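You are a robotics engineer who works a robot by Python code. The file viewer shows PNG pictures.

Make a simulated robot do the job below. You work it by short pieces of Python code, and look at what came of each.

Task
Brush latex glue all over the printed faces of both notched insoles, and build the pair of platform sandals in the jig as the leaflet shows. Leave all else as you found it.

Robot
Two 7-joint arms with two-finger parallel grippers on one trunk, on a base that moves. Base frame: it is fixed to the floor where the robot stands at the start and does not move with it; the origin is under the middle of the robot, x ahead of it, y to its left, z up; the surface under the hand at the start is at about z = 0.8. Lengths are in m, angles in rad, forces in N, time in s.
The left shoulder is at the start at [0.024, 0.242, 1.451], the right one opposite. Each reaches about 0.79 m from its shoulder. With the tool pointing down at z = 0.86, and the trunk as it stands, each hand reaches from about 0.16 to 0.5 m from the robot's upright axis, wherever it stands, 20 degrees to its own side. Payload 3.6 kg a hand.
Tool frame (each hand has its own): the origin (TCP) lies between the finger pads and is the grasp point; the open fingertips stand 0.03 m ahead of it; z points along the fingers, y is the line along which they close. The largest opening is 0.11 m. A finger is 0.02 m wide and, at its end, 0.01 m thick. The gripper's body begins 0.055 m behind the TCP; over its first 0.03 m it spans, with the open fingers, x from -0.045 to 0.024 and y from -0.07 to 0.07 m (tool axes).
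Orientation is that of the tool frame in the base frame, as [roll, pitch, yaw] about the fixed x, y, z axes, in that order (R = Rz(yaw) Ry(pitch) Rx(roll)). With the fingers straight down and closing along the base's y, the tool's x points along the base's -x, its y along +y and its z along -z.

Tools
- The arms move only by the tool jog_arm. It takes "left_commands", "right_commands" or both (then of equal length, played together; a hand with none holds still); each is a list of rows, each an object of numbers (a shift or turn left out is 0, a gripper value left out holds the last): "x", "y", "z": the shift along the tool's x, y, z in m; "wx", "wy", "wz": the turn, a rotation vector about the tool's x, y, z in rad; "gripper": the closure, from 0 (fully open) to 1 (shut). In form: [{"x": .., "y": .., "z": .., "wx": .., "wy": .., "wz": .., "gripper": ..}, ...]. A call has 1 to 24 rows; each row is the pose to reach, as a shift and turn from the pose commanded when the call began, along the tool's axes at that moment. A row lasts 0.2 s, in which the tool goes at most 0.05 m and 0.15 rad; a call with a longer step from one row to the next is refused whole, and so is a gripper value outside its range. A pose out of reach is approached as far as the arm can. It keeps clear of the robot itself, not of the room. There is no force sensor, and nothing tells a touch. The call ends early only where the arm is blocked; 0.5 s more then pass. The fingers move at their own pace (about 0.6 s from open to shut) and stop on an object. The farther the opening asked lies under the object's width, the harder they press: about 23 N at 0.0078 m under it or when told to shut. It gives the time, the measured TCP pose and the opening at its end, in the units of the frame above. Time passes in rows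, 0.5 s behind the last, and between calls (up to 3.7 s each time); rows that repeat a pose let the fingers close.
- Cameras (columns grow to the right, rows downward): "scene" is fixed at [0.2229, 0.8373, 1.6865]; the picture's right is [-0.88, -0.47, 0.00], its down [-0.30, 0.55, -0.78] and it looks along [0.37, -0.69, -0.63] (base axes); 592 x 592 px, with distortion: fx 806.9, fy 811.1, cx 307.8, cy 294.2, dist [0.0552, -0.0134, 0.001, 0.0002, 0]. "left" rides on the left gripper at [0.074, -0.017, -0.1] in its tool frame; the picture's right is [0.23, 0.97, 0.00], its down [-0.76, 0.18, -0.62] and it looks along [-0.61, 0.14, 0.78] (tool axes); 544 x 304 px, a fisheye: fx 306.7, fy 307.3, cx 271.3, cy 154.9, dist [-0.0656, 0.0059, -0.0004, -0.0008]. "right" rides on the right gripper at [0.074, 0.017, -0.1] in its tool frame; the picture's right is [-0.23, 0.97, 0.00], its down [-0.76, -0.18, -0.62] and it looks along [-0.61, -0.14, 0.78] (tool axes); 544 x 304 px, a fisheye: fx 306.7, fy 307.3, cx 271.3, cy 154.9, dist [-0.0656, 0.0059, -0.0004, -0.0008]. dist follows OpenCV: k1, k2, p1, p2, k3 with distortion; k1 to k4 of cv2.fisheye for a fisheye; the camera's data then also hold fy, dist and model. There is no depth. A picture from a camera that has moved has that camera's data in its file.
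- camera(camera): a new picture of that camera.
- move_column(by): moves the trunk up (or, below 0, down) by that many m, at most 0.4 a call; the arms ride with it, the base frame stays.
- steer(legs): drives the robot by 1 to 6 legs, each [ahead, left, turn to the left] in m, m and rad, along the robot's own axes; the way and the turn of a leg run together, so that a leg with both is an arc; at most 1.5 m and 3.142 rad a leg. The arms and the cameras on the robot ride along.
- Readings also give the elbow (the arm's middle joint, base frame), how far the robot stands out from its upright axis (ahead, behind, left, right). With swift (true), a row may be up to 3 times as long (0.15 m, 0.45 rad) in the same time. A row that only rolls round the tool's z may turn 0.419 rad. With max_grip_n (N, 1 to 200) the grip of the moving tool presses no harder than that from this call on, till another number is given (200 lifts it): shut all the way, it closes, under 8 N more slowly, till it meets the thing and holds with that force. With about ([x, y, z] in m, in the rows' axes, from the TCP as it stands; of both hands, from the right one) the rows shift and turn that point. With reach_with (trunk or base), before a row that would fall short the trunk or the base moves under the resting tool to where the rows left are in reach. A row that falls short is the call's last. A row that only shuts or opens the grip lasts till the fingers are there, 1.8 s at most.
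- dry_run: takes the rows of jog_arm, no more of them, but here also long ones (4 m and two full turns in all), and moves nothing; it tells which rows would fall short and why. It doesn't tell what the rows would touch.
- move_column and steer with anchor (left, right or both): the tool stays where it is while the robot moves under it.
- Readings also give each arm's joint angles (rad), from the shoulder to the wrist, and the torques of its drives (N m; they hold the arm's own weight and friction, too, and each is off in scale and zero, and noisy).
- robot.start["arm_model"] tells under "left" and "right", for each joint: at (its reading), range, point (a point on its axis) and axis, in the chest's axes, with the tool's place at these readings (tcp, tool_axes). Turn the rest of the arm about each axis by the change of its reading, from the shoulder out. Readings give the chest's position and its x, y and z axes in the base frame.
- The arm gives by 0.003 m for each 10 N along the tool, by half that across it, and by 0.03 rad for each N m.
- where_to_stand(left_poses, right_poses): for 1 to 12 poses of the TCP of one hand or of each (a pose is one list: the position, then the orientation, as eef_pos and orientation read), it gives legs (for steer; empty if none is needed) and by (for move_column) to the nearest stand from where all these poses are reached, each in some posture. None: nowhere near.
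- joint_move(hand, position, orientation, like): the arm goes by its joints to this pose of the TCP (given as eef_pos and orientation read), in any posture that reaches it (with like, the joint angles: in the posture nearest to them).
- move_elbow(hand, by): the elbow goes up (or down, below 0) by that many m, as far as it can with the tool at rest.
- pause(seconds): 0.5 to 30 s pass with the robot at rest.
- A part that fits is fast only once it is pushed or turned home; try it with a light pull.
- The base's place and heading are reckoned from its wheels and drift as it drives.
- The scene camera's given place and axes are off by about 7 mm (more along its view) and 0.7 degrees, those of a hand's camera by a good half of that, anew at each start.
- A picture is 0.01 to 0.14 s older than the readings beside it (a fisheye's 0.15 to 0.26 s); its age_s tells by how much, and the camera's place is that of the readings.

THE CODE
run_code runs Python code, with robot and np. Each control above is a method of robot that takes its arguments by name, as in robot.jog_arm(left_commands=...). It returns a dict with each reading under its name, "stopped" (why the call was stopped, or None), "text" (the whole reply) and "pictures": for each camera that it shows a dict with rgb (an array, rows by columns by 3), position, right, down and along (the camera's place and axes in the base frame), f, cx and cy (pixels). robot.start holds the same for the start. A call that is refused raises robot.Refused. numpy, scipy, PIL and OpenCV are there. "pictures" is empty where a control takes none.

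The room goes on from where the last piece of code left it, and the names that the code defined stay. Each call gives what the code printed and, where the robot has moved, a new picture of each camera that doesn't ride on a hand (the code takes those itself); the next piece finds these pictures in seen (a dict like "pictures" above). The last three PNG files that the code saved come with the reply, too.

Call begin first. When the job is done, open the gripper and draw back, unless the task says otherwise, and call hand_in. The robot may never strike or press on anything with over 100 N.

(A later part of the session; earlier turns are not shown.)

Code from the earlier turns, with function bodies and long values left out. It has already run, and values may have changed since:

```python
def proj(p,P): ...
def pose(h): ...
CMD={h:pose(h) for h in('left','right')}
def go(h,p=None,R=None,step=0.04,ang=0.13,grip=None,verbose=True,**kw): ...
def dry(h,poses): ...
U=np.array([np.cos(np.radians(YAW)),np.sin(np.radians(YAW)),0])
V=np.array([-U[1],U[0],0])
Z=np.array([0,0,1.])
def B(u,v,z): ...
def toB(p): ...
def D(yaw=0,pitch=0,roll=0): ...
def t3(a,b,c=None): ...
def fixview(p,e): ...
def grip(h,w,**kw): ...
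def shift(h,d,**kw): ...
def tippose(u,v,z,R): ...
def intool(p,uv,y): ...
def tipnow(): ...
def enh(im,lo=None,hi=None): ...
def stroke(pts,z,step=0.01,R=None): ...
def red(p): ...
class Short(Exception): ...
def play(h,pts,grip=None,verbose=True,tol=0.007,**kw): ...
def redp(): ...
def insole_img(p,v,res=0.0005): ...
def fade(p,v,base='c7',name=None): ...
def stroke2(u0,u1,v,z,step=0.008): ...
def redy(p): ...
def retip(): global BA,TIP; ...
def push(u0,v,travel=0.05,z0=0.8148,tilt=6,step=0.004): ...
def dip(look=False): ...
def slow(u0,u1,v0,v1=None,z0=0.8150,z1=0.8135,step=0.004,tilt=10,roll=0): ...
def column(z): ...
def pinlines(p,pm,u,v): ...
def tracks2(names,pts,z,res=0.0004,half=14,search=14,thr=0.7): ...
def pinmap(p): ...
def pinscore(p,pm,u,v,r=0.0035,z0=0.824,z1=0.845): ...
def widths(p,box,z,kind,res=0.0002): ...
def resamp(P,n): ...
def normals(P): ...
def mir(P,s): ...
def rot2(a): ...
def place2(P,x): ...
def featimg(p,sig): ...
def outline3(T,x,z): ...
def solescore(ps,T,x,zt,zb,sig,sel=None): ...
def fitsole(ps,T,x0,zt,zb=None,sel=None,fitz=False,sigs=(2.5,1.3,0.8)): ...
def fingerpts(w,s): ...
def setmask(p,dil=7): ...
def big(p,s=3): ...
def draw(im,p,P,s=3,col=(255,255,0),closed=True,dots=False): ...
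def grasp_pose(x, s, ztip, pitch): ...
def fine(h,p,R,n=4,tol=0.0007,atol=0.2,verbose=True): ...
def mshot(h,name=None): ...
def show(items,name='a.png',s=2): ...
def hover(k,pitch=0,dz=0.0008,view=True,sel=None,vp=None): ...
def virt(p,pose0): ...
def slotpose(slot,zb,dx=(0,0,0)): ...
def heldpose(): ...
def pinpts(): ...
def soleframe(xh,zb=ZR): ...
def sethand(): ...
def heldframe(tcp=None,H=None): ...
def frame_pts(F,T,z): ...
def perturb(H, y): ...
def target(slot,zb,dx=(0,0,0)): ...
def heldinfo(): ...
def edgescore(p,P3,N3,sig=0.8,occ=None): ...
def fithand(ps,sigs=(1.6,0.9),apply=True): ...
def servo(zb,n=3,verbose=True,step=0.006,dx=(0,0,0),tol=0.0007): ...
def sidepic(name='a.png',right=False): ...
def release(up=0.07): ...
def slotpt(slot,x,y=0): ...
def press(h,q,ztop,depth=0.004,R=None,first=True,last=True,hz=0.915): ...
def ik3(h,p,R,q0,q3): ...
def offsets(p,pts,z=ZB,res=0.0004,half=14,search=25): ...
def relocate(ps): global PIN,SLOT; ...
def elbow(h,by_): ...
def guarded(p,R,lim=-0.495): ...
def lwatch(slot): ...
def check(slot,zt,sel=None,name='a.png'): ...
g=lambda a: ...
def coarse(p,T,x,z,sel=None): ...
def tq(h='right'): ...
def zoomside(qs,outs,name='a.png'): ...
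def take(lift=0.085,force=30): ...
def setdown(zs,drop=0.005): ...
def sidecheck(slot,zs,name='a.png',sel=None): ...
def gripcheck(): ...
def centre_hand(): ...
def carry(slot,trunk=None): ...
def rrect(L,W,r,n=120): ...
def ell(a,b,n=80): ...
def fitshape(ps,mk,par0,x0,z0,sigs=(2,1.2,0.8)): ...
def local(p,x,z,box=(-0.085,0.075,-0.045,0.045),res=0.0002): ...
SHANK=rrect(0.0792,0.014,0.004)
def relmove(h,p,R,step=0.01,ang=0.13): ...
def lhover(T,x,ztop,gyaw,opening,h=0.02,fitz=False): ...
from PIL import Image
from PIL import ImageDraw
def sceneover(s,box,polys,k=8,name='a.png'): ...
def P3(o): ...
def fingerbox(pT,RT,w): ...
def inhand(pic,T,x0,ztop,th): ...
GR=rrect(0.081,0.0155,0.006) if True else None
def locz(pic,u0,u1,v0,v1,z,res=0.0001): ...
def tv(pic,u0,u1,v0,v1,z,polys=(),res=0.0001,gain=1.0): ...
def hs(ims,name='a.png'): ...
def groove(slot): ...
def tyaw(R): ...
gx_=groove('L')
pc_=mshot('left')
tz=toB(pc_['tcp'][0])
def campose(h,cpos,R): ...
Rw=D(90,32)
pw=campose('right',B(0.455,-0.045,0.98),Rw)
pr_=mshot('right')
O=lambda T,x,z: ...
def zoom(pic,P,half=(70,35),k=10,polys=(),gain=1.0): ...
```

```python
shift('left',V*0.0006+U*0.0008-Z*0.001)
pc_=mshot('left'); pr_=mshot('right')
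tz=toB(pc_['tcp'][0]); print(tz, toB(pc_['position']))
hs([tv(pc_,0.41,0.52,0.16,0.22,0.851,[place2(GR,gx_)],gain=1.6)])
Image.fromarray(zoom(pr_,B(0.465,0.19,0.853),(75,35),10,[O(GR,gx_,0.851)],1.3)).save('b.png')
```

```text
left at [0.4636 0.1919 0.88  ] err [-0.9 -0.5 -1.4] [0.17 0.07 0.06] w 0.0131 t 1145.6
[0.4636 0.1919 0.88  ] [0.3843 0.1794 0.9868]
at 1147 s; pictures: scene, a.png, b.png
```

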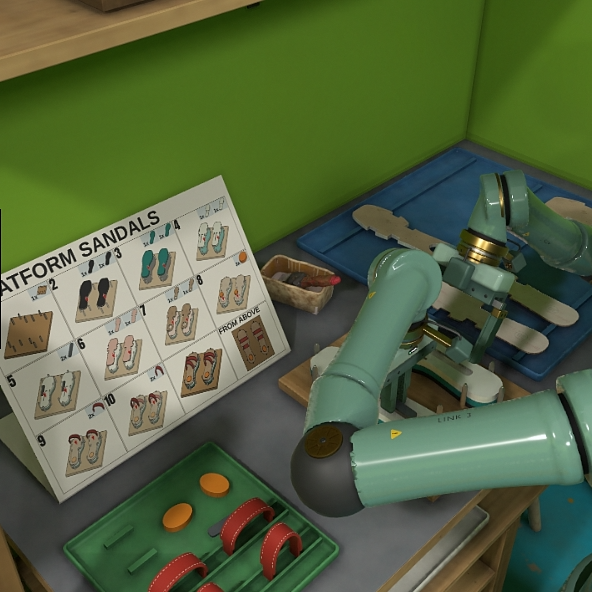

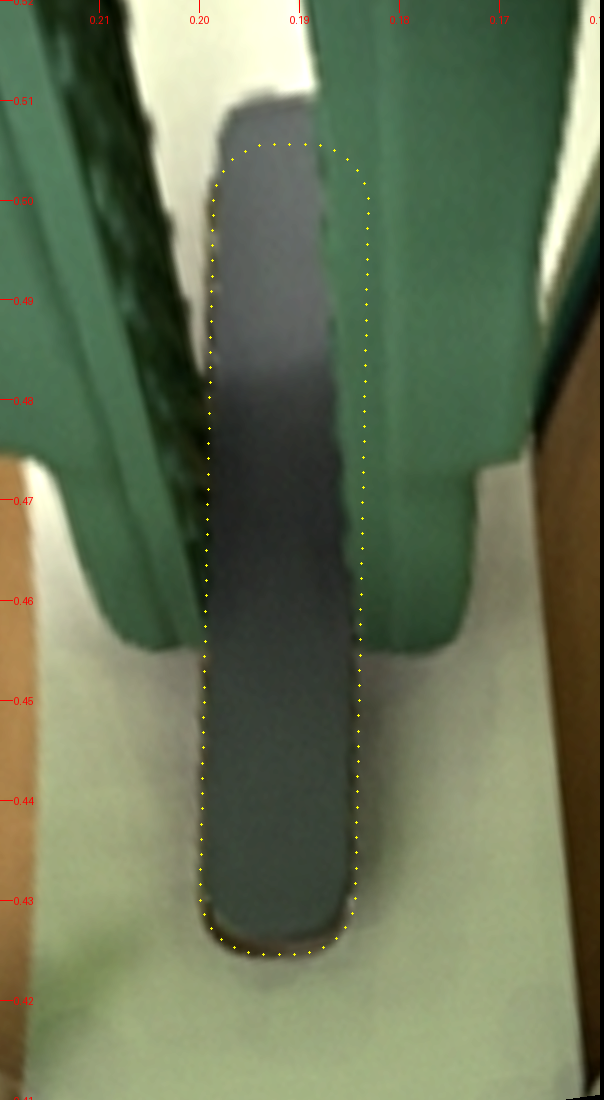

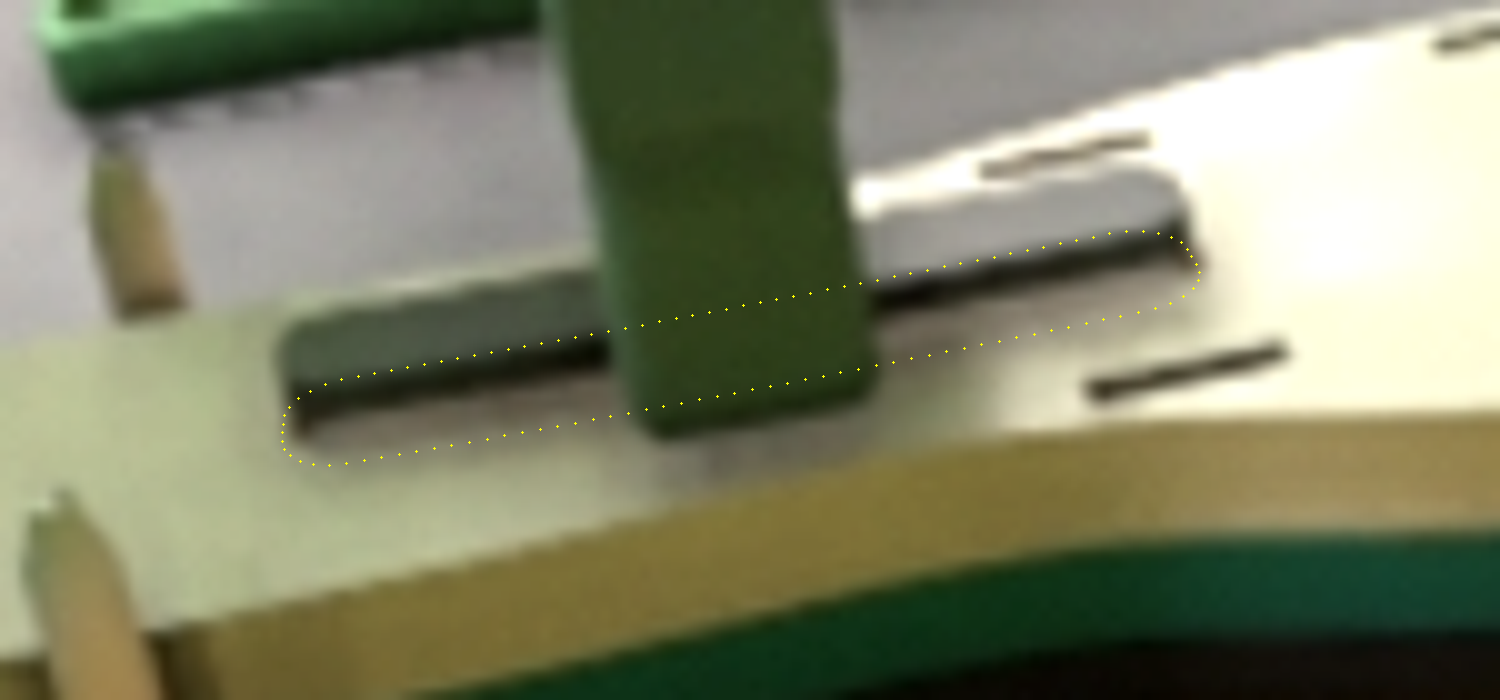

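```python
shift('left',-Z*0.0015)
grip('left',0.019)
pr_=mshot('right')
z1=zoom(pr_,B(0.465,0.19,0.853),(75,35),10,[],1.3)
shift('left',Z*0.03)
pc_=mshot('left'); pr_=mshot('right')
hs([tv(pc_,0.41,0.52,0.16,0.22,0.851,[],gain=1.3)])
Image.fromarray(np.vstack([z1,zoom(pr_,B(0.465,0.19,0.853),(75,35),10,[],1.3)])).save('b.png')
```

```text
left at [0.4636 0.1919 0.88  ] err [-0.9 -0.5  0.1] [0.15 0.01 0.06] w 0.0131 t 1147.0
left width 0.0188 None
left at [0.4657 0.1923 0.9102] err [ 1.3 -0.   0.3] [ 0.17 -0.11 -0.28] w 0.0188 t 1148.8
at 1150 s; pictures: scene, a.png, b.png
```

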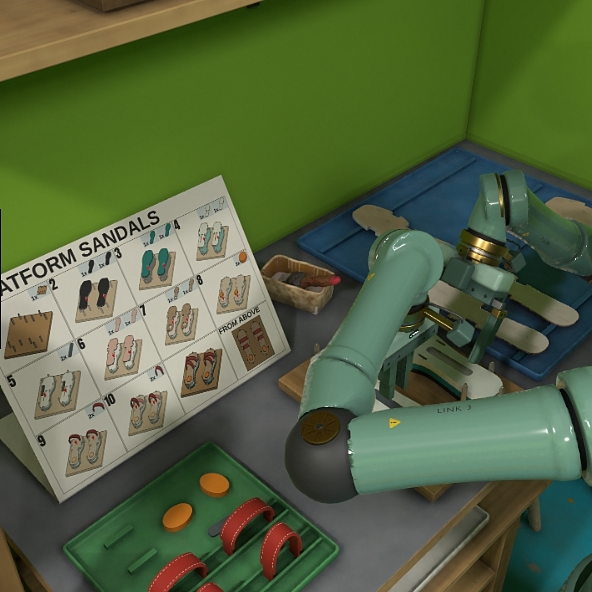

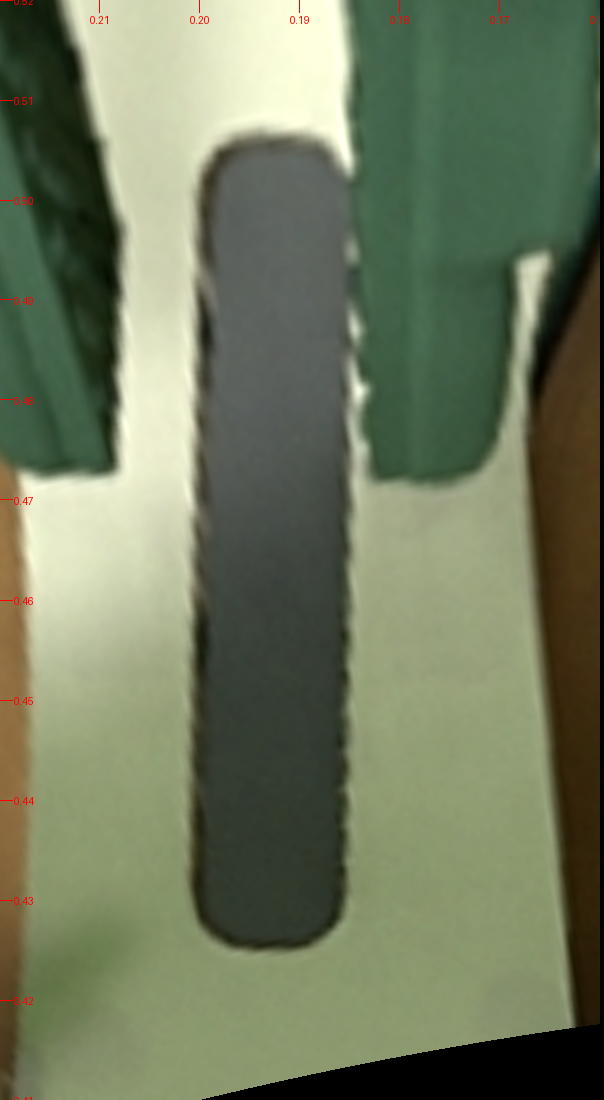

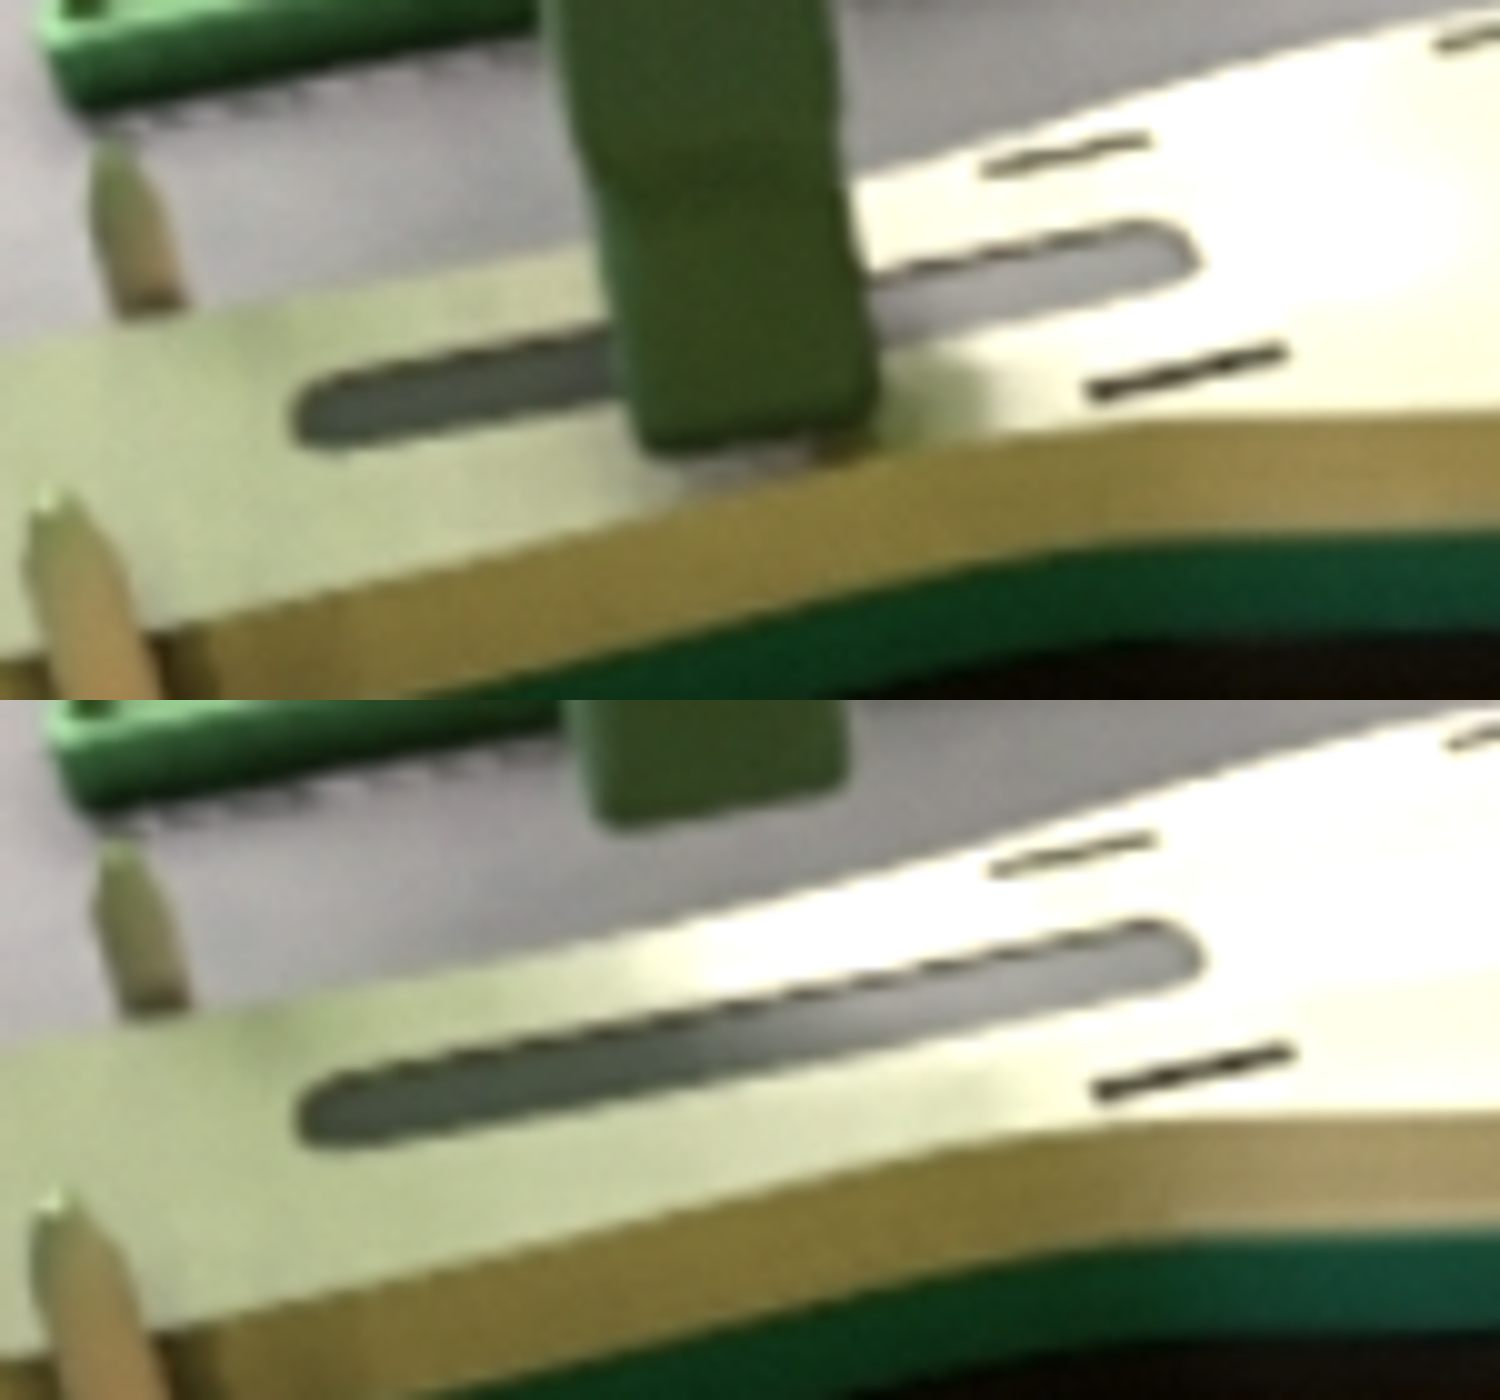

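```python
guarded(pw+Z*0.04-V*0.10,Rw)
go('left',B(0.48,0.25,0.95),D(0,0),verbose=False)
grip('left',0.10)
go('left',B(0.575,0.44,0.91),D(0,0),verbose=False); t1=mshot('left')
go('left',B(0.53,0.45,0.915),D(0,0),verbose=False); t2=mshot('left')
go('left',B(0.52,0.47,0.915),D(85,0),verbose=False); t3=mshot('left')
show([(t1,[]),(t2,[]),(t3,[])],'a.png',s=2)
x2=np.array([0.5091,0.4521,83.9])
for t_ in (t1,t2,t3): print(fitsole([t_],SHANK,x2,0.806,zb=0.8035))
print(fitsole([t1,t2,t3],SHANK,x2,0.806,fitz=True))
hs([tv(t_,0.44,0.60,0.38,0.53,0.806,res=0.00025,gain=1.3) for t_ in (t1,t3)],'b.png')
```

```text
left width 0.1 None
(array([ 0.5102,  0.4541, 85.1514]), np.float64(0.11267232894897461))
(array([ 0.5104,  0.4522, 83.9876]), np.float64(1.4439595937728882))
(array([ 0.5078,  0.4552, 84.3897]), np.float64(1.1253916025161743))
(array([ 0.5085,  0.4522, 84.0342,  0.8125]), np.float64(2.214980125427246))
at 1160 s; pictures: scene, a.png, b.png
```

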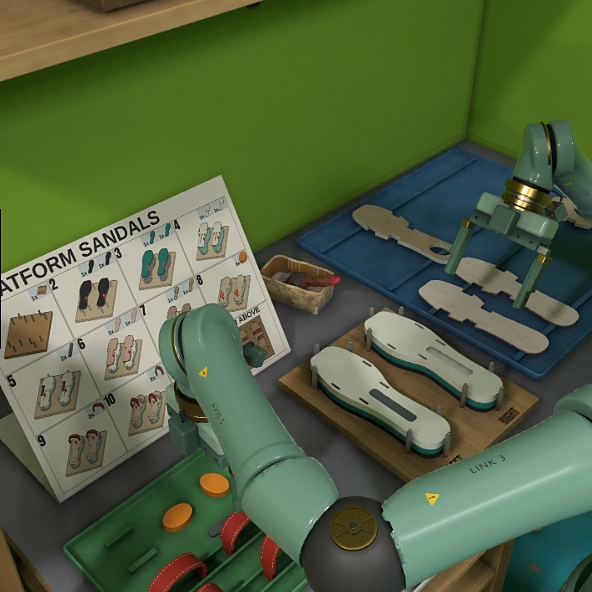

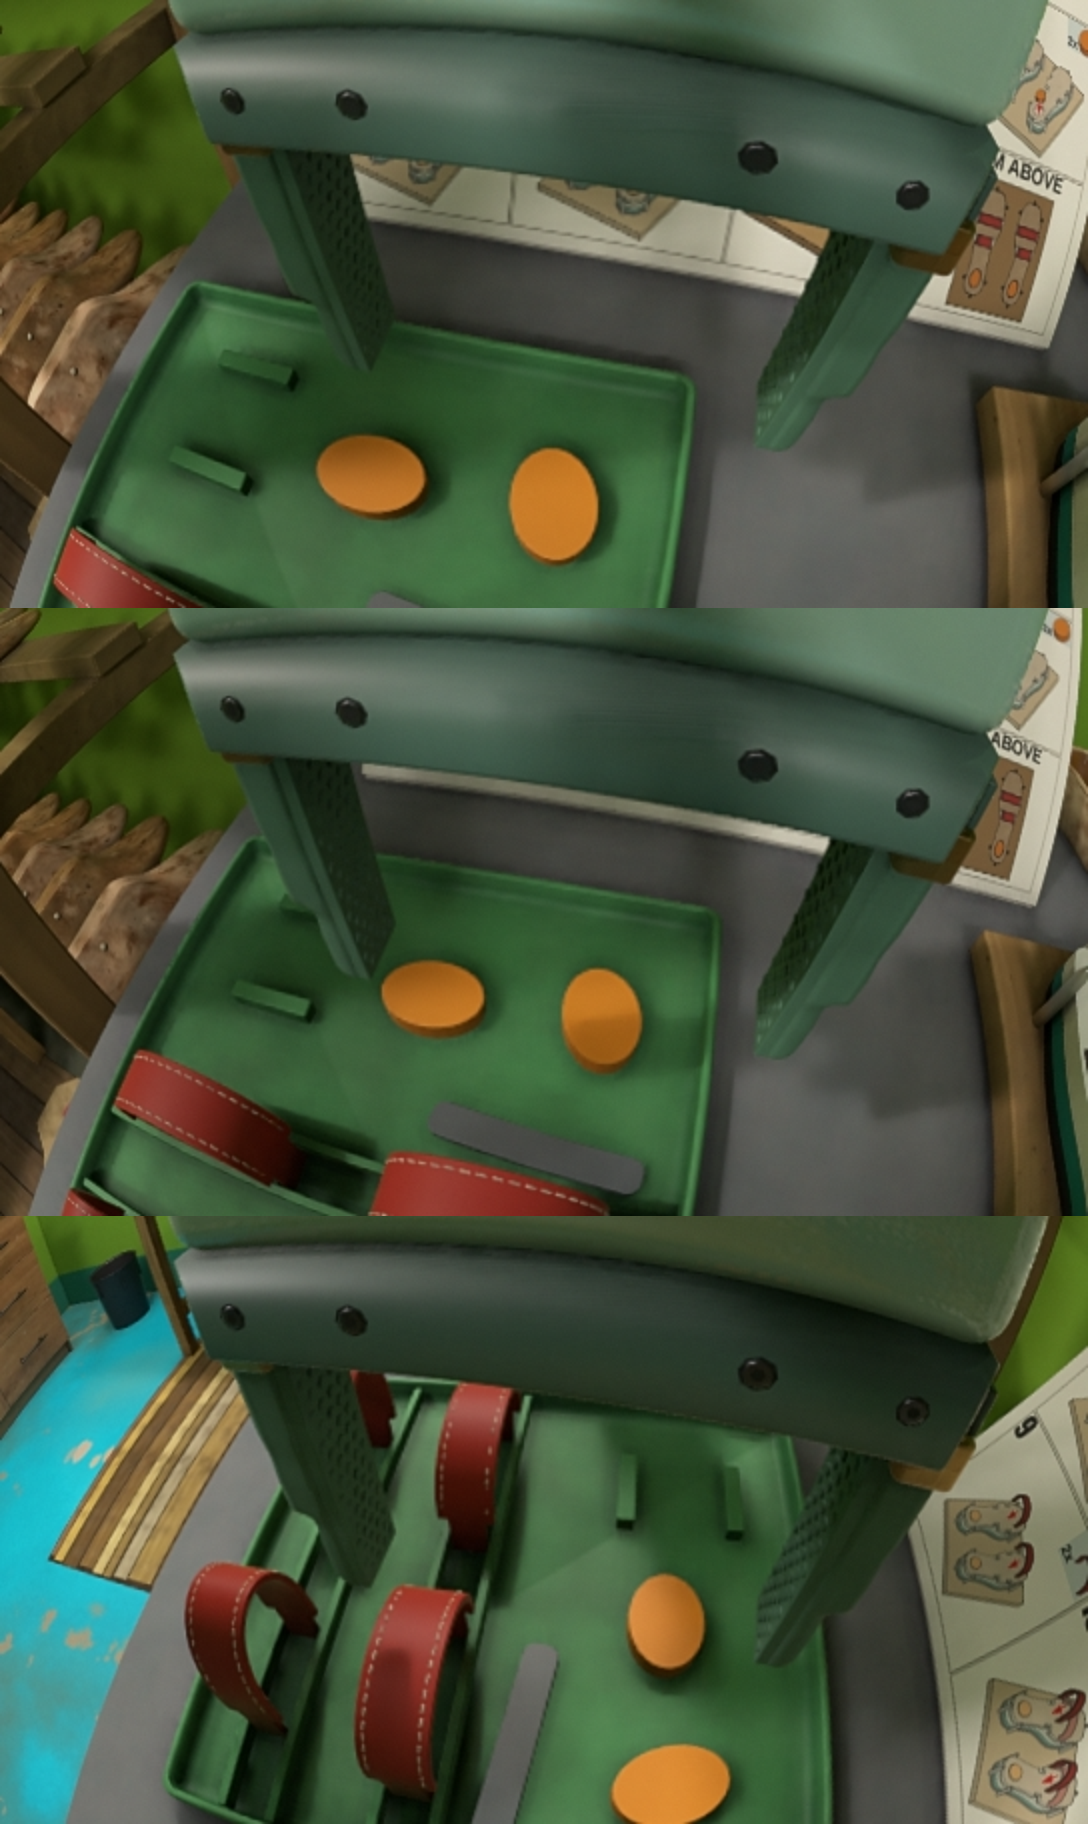

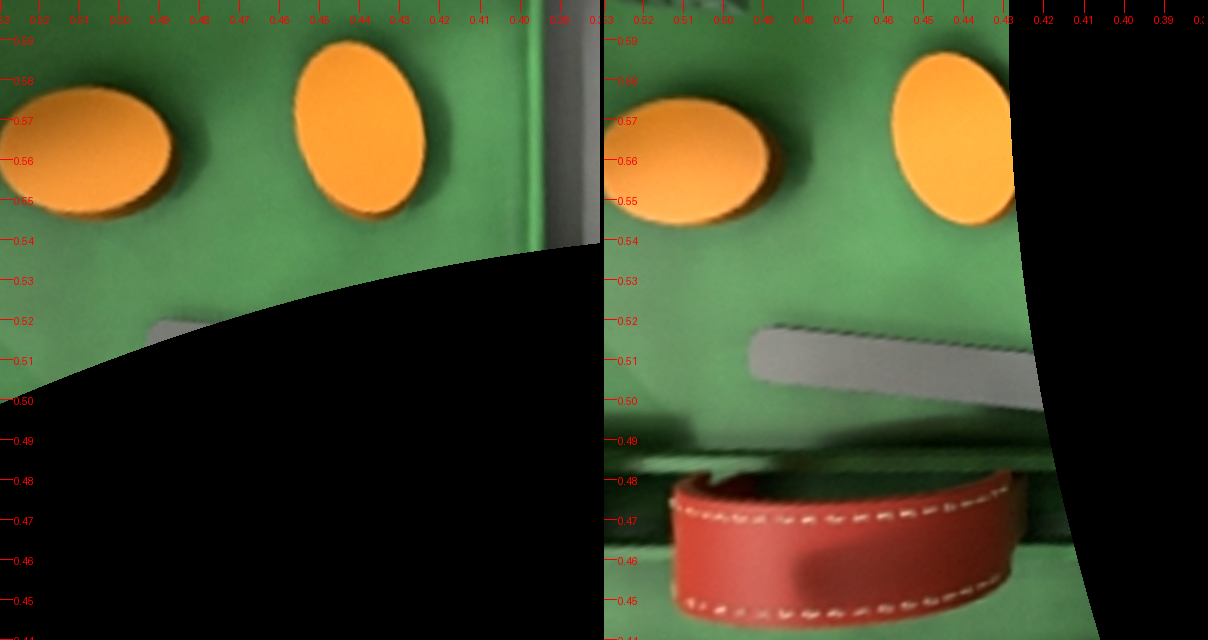

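```python
SHANK=rrect(0.080,0.014,0.005)
grip('left',0.03)
go('left',B(0.525,0.455,0.885),D(84,0),verbose=False)
go('left',B(0.525,0.445,0.86),D(84,0),verbose=False); t4=mshot('left')
go('left',B(0.525,0.455,0.90),D(84,0),verbose=False)
go('left',B(0.525,0.455,0.90),D(-60,0),verbose=False); 
go('left',B(0.53,0.455,0.875),D(-80,0),verbose=False); t5=mshot('left')
for t_ in (t2,t4,t5): print(toB(t_['position']),fitsole([t_],SHANK,x2,0.806,zb=0.8035), fitsole([t_],SHANK,x2,0.806,fitz=True))
print(fitsole([t2,t4,t5],SHANK,x2,0.806,fitz=True))
show([(t4,[]),(t5,[])],'a.png',s=2)
hs([tv(t_,0.44,0.56,0.38,0.53,0.806,res=0.00025,gain=1.3) for t_ in (t2,t4,t5)],'b.png')
```

```text
left width 0.0304 None
[0.4513 0.4353 1.0189] (array([ 0.5104,  0.4523, 84.0068]), np.float64(1.4492392539978027)) (array([ 0.5106,  0.4523, 84.0427,  0.8045]), np.float64(1.184454321861267))
[0.5319 0.3614 0.9653] (array([ 0.5088,  0.4552, 84.3298]), np.float64(1.2782737016677856)) (array([ 0.5088,  0.4547, 84.3865,  0.8066]), np.float64(1.2192795276641846))
[0.5038 0.5316 0.9806] (array([ 0.5081,  0.4522, 82.7003]), np.float64(0.6366235613822937)) (array([ 0.5081,  0.4525, 82.7245,  0.8066]), np.float64(0.6072397828102112))
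(array([ 0.5092,  0.4532, 84.4448,  0.8097]), np.float64(2.7916603088378906))
at 1169 s; pictures: scene, a.png, b.png
```

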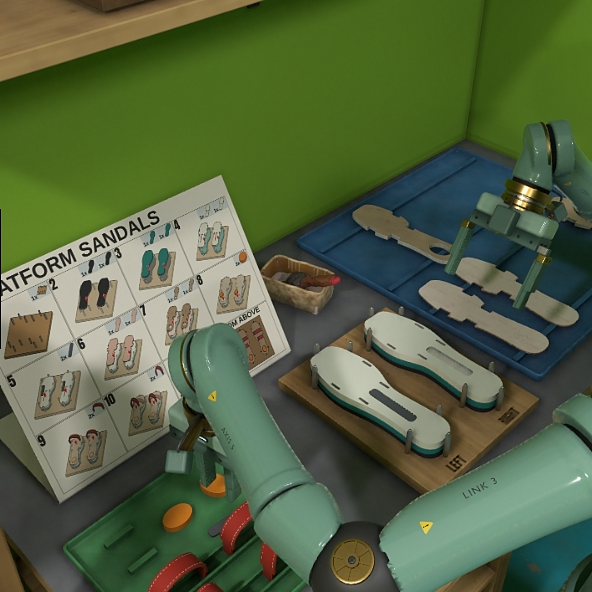

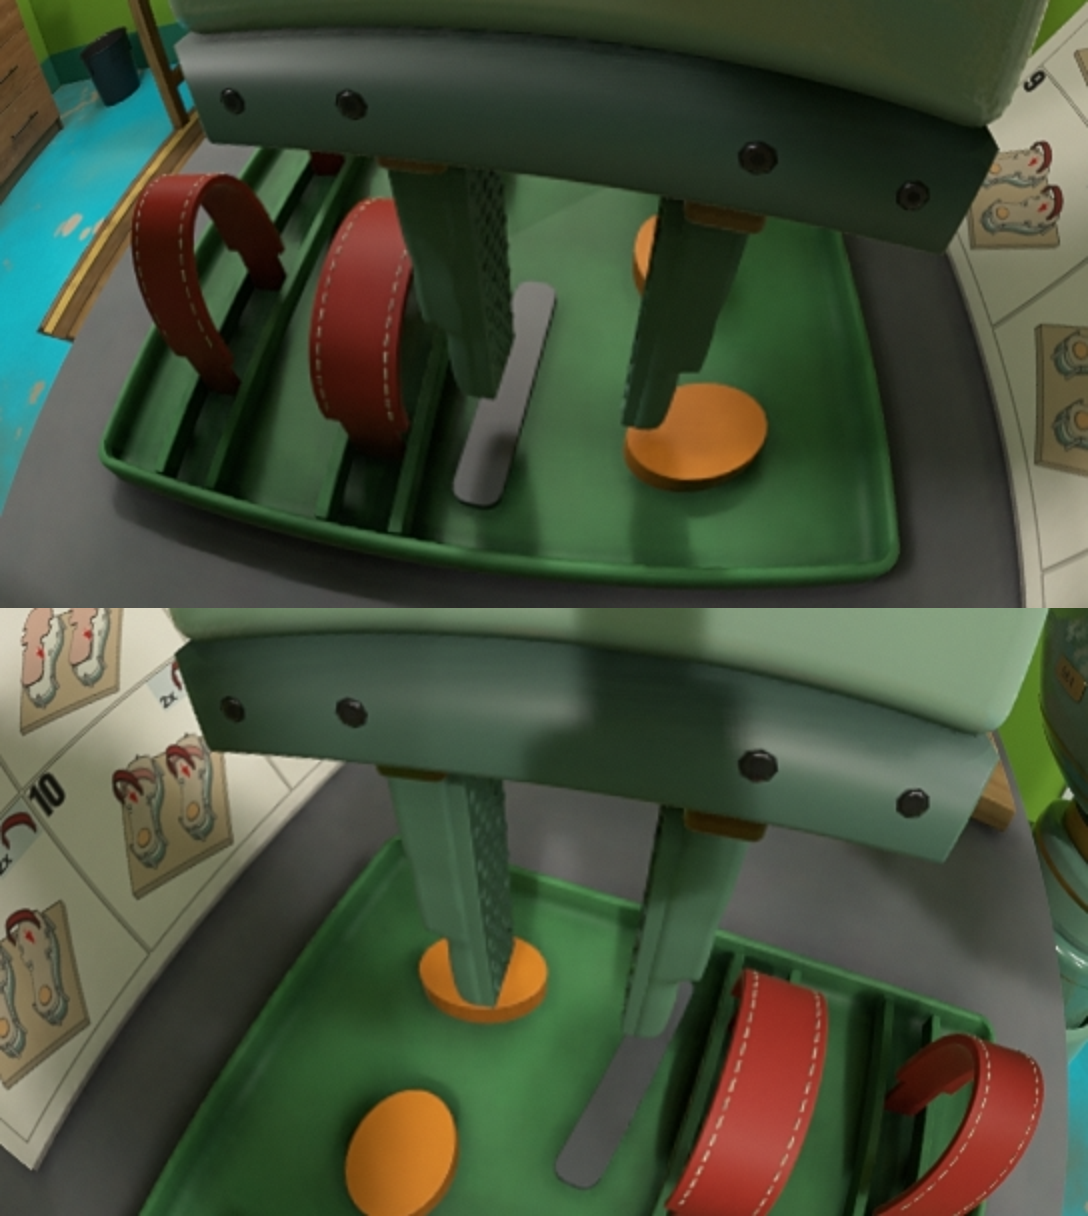

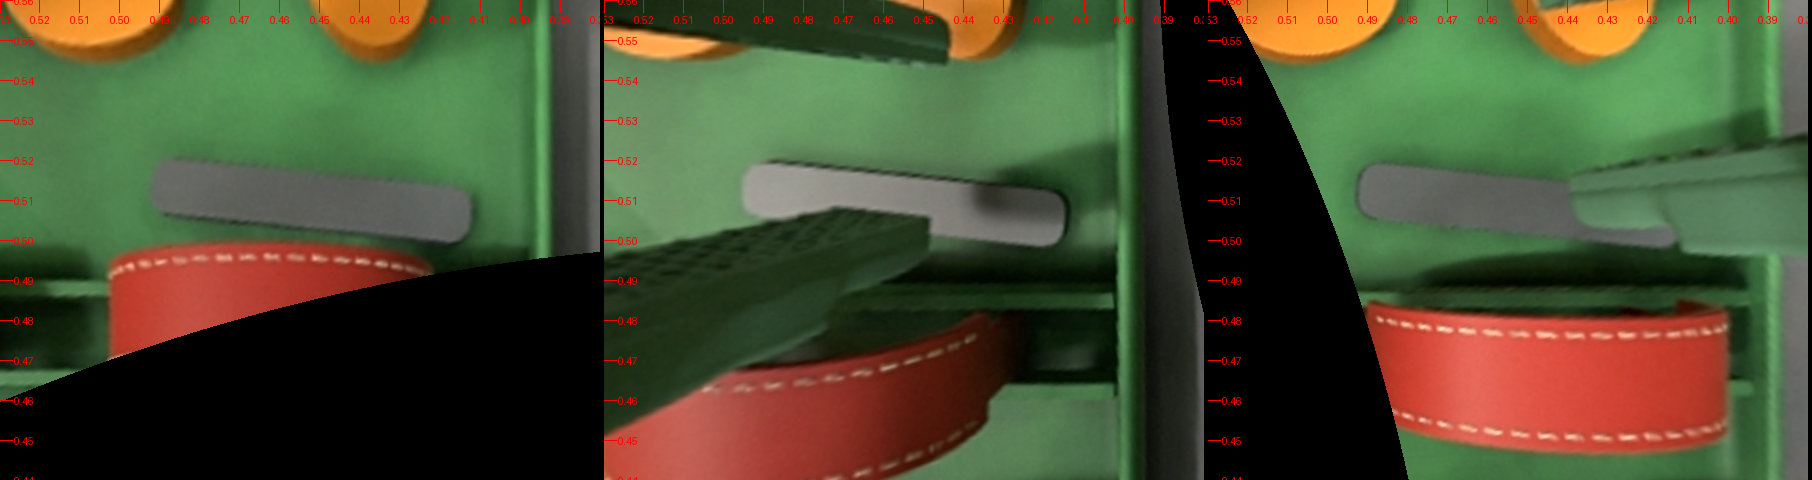

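```python
go('left',B(0.525,0.455,0.90),D(-80,0),verbose=False)
go('left',B(0.525,0.455,0.90),D(0,0),verbose=False)
go('left',B(0.525,0.455,0.90),D(84.2,0),verbose=False)
grip('left',0.0,max_grip_n=20)
Rg=D(84.2,0)
go('left',B(0.513,0.4535,0.855),Rg)
relmove('left',B(0.513,0.4535,0.842),Rg)
print(toB(CMD['left'][0]),toB(pose('left')[0]))
for i in range(4):
    shift('left',-Z*0.002)
t6=mshot('left')
show([(t6,[])],'a.png',s=2)
```

```text
left width 0.0 None
left at [0.5157 0.4537 0.8542] err [ 2.7  0.2 -0.8] [-0.01 -0.03 -0.03] w 0.0 t 1177.6
[0.5103 0.4533 0.8428] [0.5122 0.453  0.8404]
left at [0.5117 0.4537 0.8408] err [1.4 0.3 0. ] [-0.03 -0.06  0.06] w 0.0 t 1178.7
left at [0.5124 0.4534 0.8369] err [ 2.1  0.1 -1.9] [-0.03 -0.06  0.06] w 0.0 t 1179.4
left at [0.5125 0.4531 0.8369] err [ 2.2 -0.3  0.1] [-0.02 -0.19  0.06] w 0.0 t 1179.8
left at [0.5126 0.4531 0.8369] err [ 2.3 -0.2  2.1] [-0.02 -0.19  0.06] w 0.0 t 1180.2
at 1181 s; pictures: scene, a.png
```

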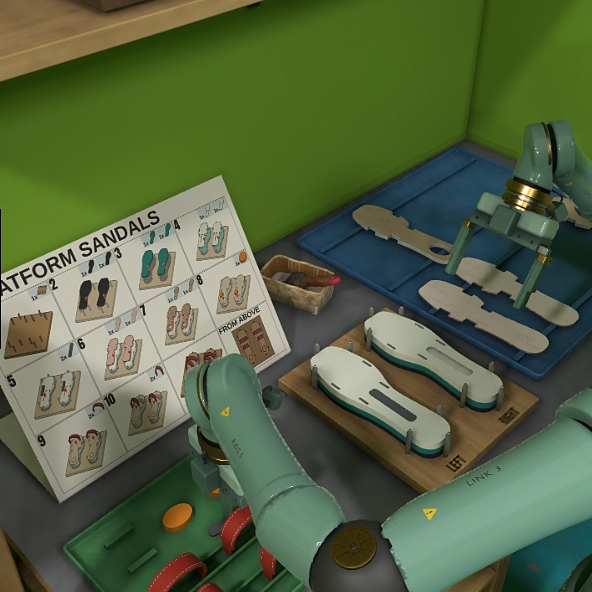

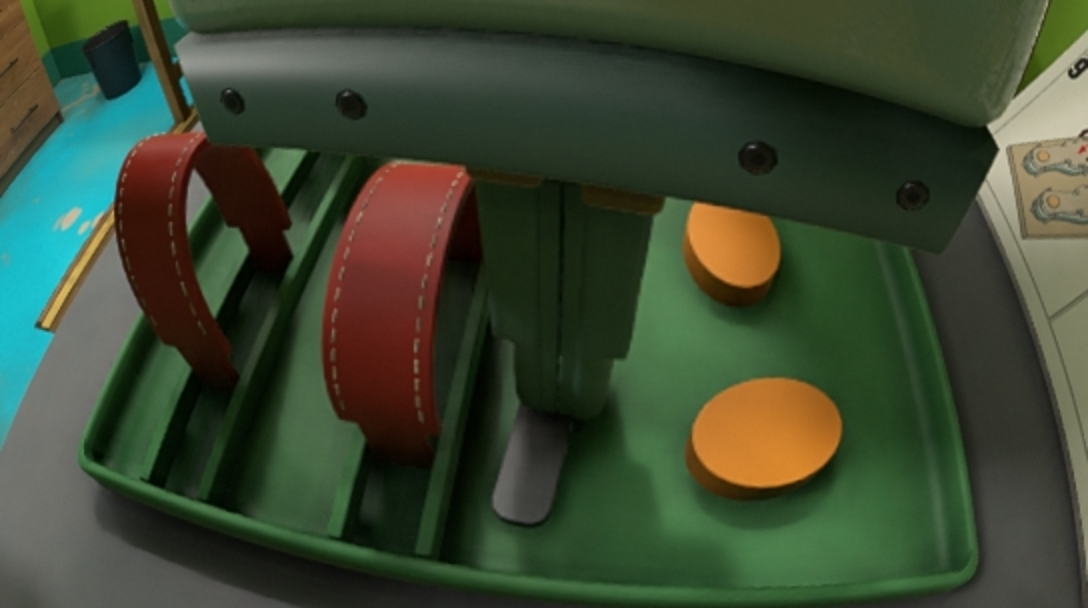

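```python
shift('left',Z*0.001)
shift('left',U*0.011,step=0.003)
t7=mshot('left')
shift('left',Z*0.025)
grip('left',0.022)
t8=mshot('left')
print(fitsole([t8],SHANK,(0.518,0.4535,84.2),0.807,zb=0.8045))
show([(t7,[]),(t8,[])],'a.png',s=2)
```

```text
left at [0.5128 0.453  0.8369] err [ 2.5 -0.3  1.1] [ 0.03 -0.08  0.06] w 0.0 t 1181.1
left at [0.5222 0.4538 0.8386] err [0.9 0.5 2.8] [-0.07 -0.17  0.06] w 0.0 t 1182.3
left at [0.5234 0.4533 0.8607] err [ 2.1 -0.  -0.1] [-0.07 -0.17  0.06] w 0.0 t 1183.3
left width 0.0217 None
(array([ 0.5193,  0.4536, 84.137 ]), np.float64(1.2859232425689697))
at 1184 s; pictures: scene, a.png
```

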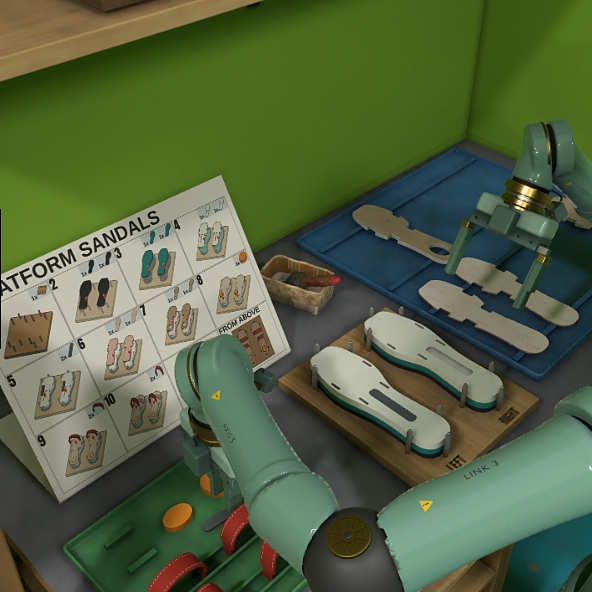

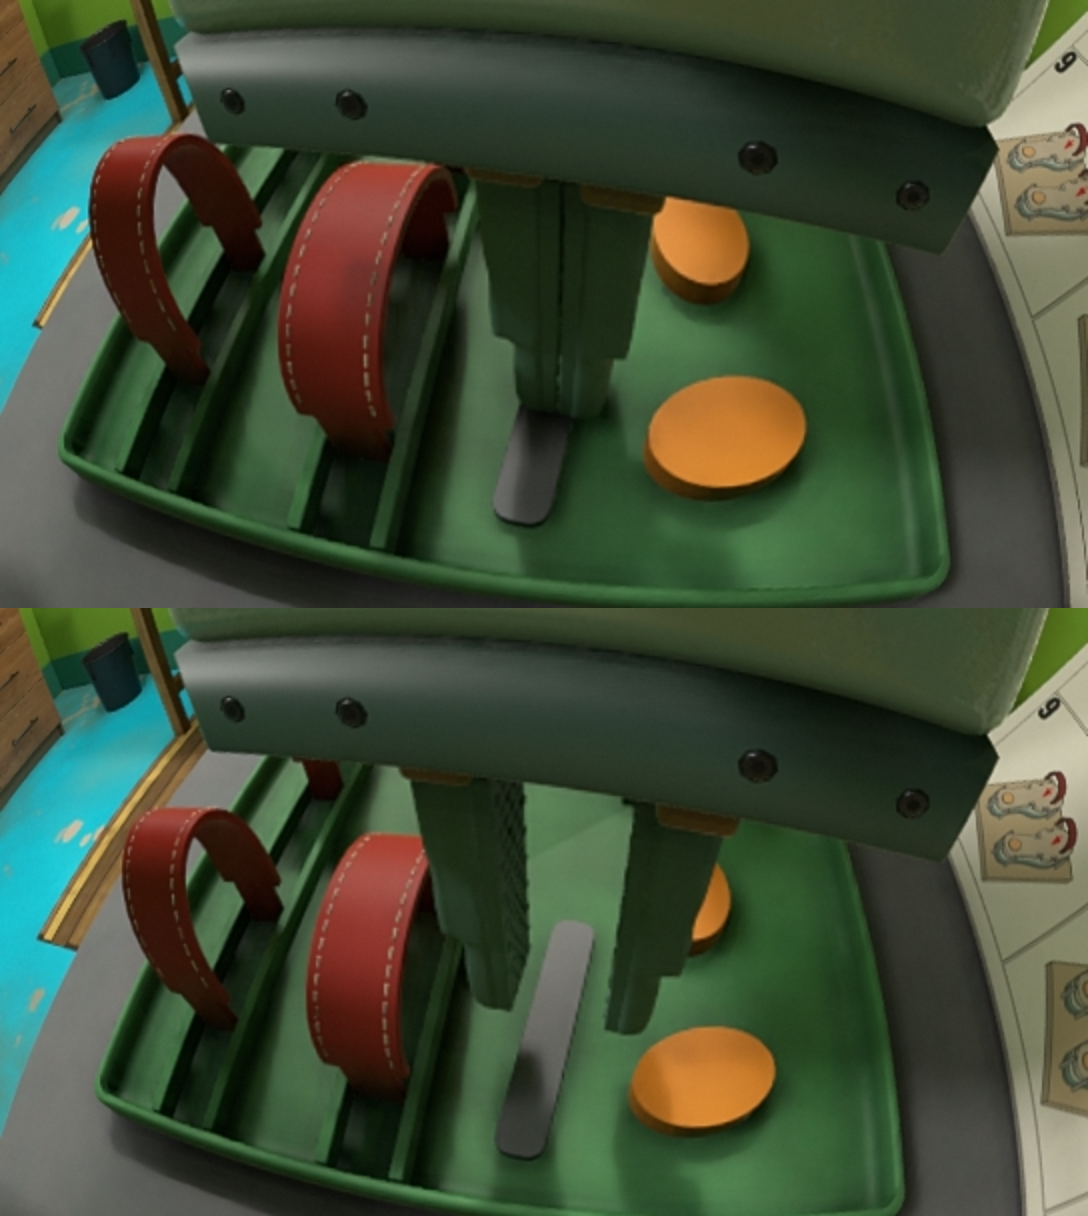

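```python
Rg=D(84.15,0)
relmove('left',B(0.5193,0.4536,0.842),Rg)
t9=mshot('left'); print(inhand(t9,SHANK,(0.5193,0.4536,84.2),0.807,0.0025), toB(CMD['left'][0]), toB(t9['tcp'][0]))
zc=toB(CMD['left'][0])[2]
shift('left',Z*(0.8345-zc),step=0.003)
t10=mshot('left'); print(toB(CMD['left'][0]), toB(t10['tcp'][0]))
show([(t10,[])],'a.png',s=2)
```

```text
(array([-0.0023,  0.0001,  0.0363]), np.float64(0.2343181436874718), array([ 0.5187,  0.4552, 84.0054]), np.float64(1.5319557189941406)) [0.5168 0.4524 0.8434] [0.5185 0.4529 0.8433]
left at [0.5186 0.4526 0.8355] err [1.8 0.2 1. ] [-0.04  0.04 -0.32] w 0.0217 t 1186.6
[0.5168 0.4524 0.8345] [0.5186 0.4527 0.8356]
at 1187 s; pictures: scene, a.png
```

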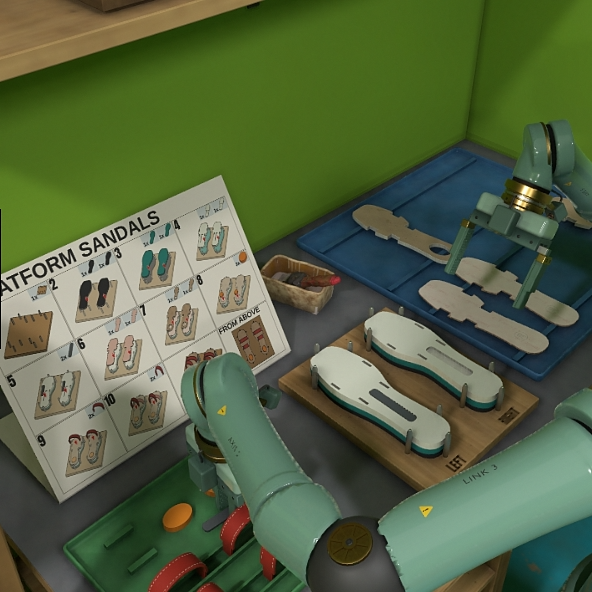

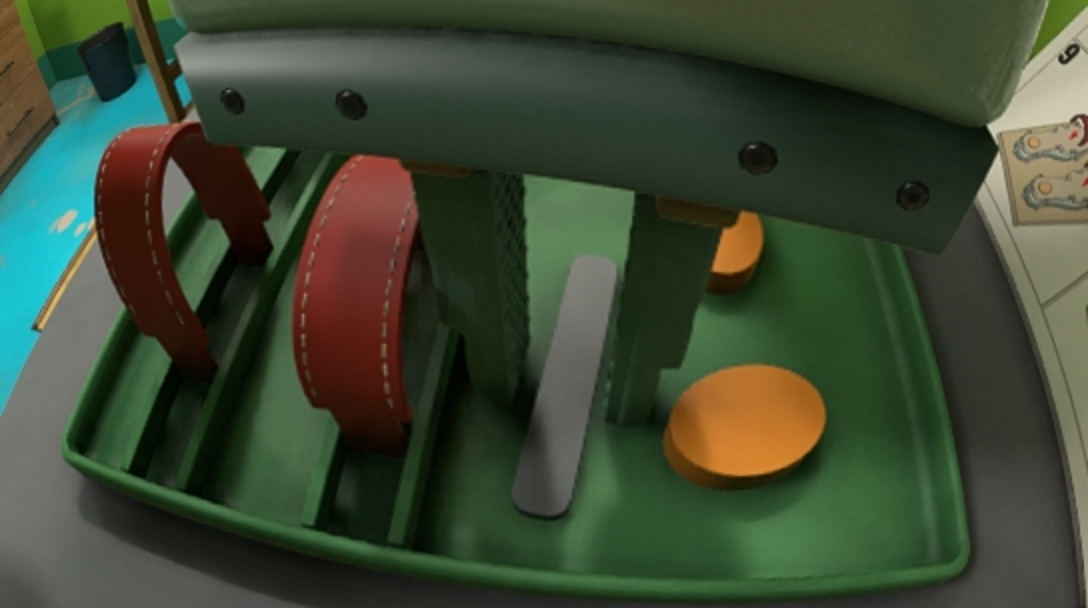

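```python
shift('left',-Z*0.0006)
grip('left',0.0,max_grip_n=22)
pg_=mshot('left'); print(toB(pg_['tcp'][0]), inhand(pg_,SHANK,(0.5187,0.4545,84.2),0.807,0.0025))
shift('left',Z*0.012,step=0.004)
ph_=mshot('left'); print(ph_['width'])
show([(pg_,[]),(ph_,[])],'a.png',s=2)
```

```text
left at [0.518  0.4528 0.8345] err [1.2 0.4 0.6] [-0.09 -0.07 -0.32] w 0.0217 t 1187.8
left width 0.0129 None
[0.5176 0.4525 0.8344] (array([-0.0019, -0.0007,  0.0274]), np.float64(-0.06166503418711367), array([ 0.5186,  0.4543, 83.7095]), np.float64(0.6324069499969482))
left at [0.5188 0.4532 0.8456] err [ 2.   0.8 -0.3] [-0.09 -0.07 -0.32] w 0.0129 t 1189.7
0.0129
at 1190 s; pictures: scene, a.png
```

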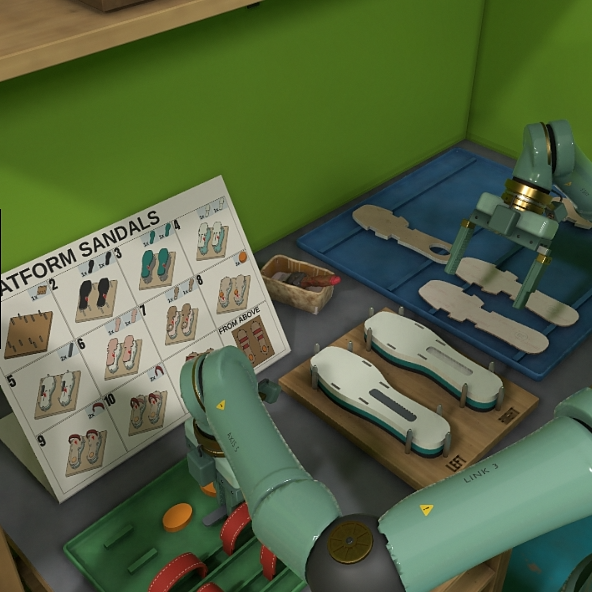

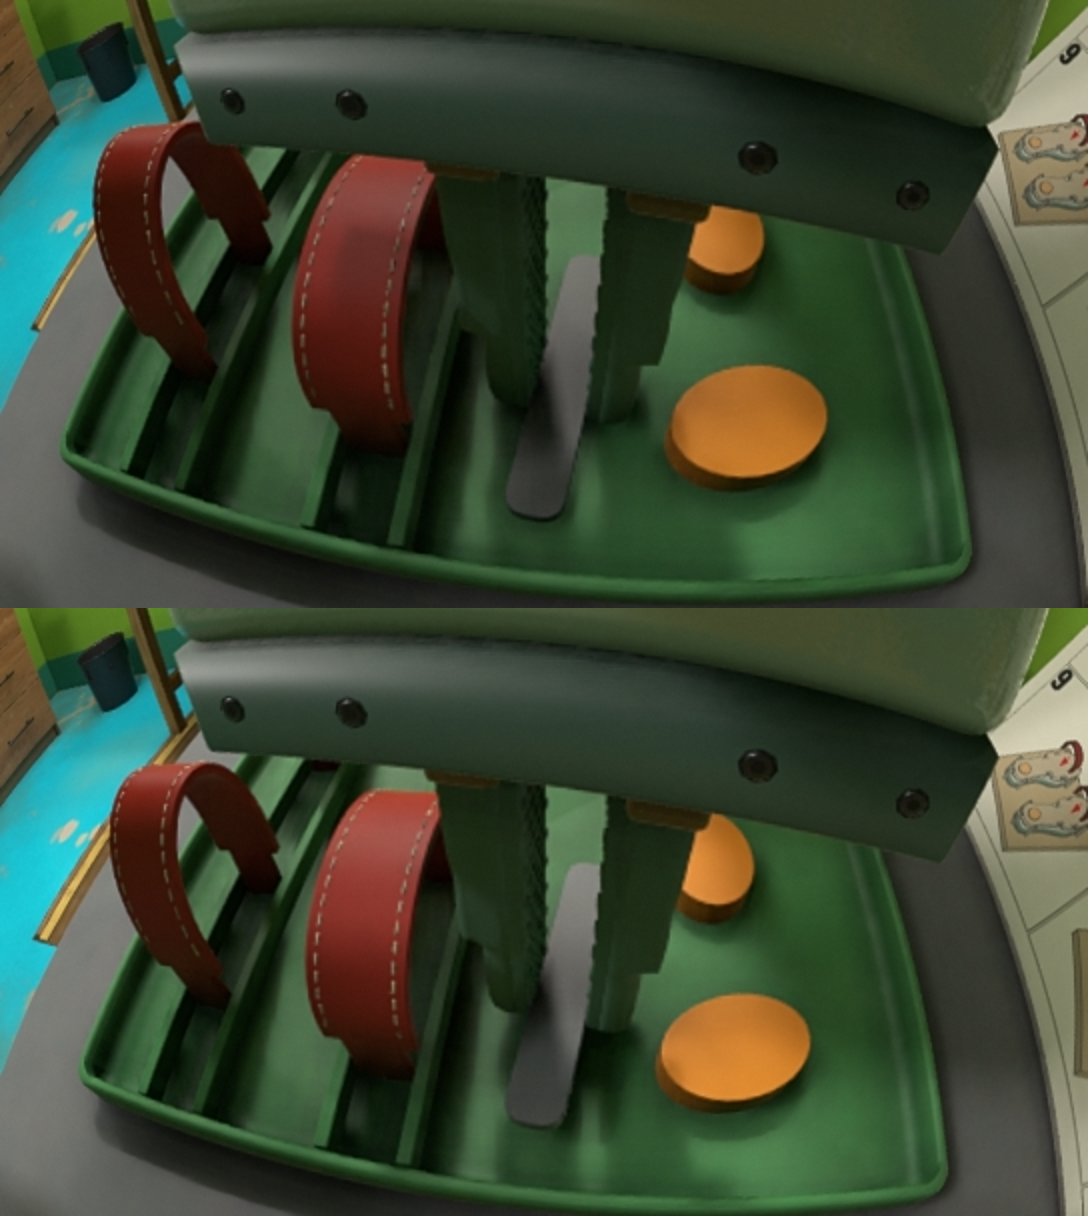

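```python
def rwatch(u,v,dz=0.0):
    Rw=D(90,32); pw=campose('right',B(u-0.010,v-0.237,0.98+dz),Rw)
    guarded(pw,Rw); return pw
gx_=groove('R'); print(gx_)
rwatch(gx_[0],gx_[1])
go('left',B(0.52,0.453,0.925),D(84,0),step=0.02,verbose=False)
go('left',B(0.49,0.28,0.935),D(10,0),step=0.025,ang=0.1,verbose=False)
go('left',B(gx_[0]-0.002,gx_[1],0.925),D(gx_[2],0),step=0.025)
relmove('left',B(gx_[0]-0.001,gx_[1],0.897),D(gx_[2],0))
pb_=mshot('left'); pr_=mshot('right')
tz=toB(pb_['tcp'][0]); print(tz, toB(pb_['position']), pb_['width'])
box=(0.41,0.52,0.032,0.092)
hs([tv(pb_,*box,0.851,[place2(GR,gx_)],gain=1.5),tv(pb_,*box,tz[2]-0.0274,[place2(GR,gx_)],gain=1.5)])
Image.fromarray(zoom(pr_,B(gx_[0],gx_[1],0.858),(75,35),10,[O(GR,gx_,0.851)],1.3)).save('b.png')
```

```text
[ 0.4634  0.0617 -0.55  ]
left at [0.4622 0.06   0.9234] err [ 0.9 -1.6 -1.6] [ 0.22 -0.19 -0.26] w 0.0129 t 1197.5
[0.4617 0.0628 0.897 ] [0.3802 0.0507 1.0032] 0.0129
at 1199 s; pictures: scene, a.png, b.png
```

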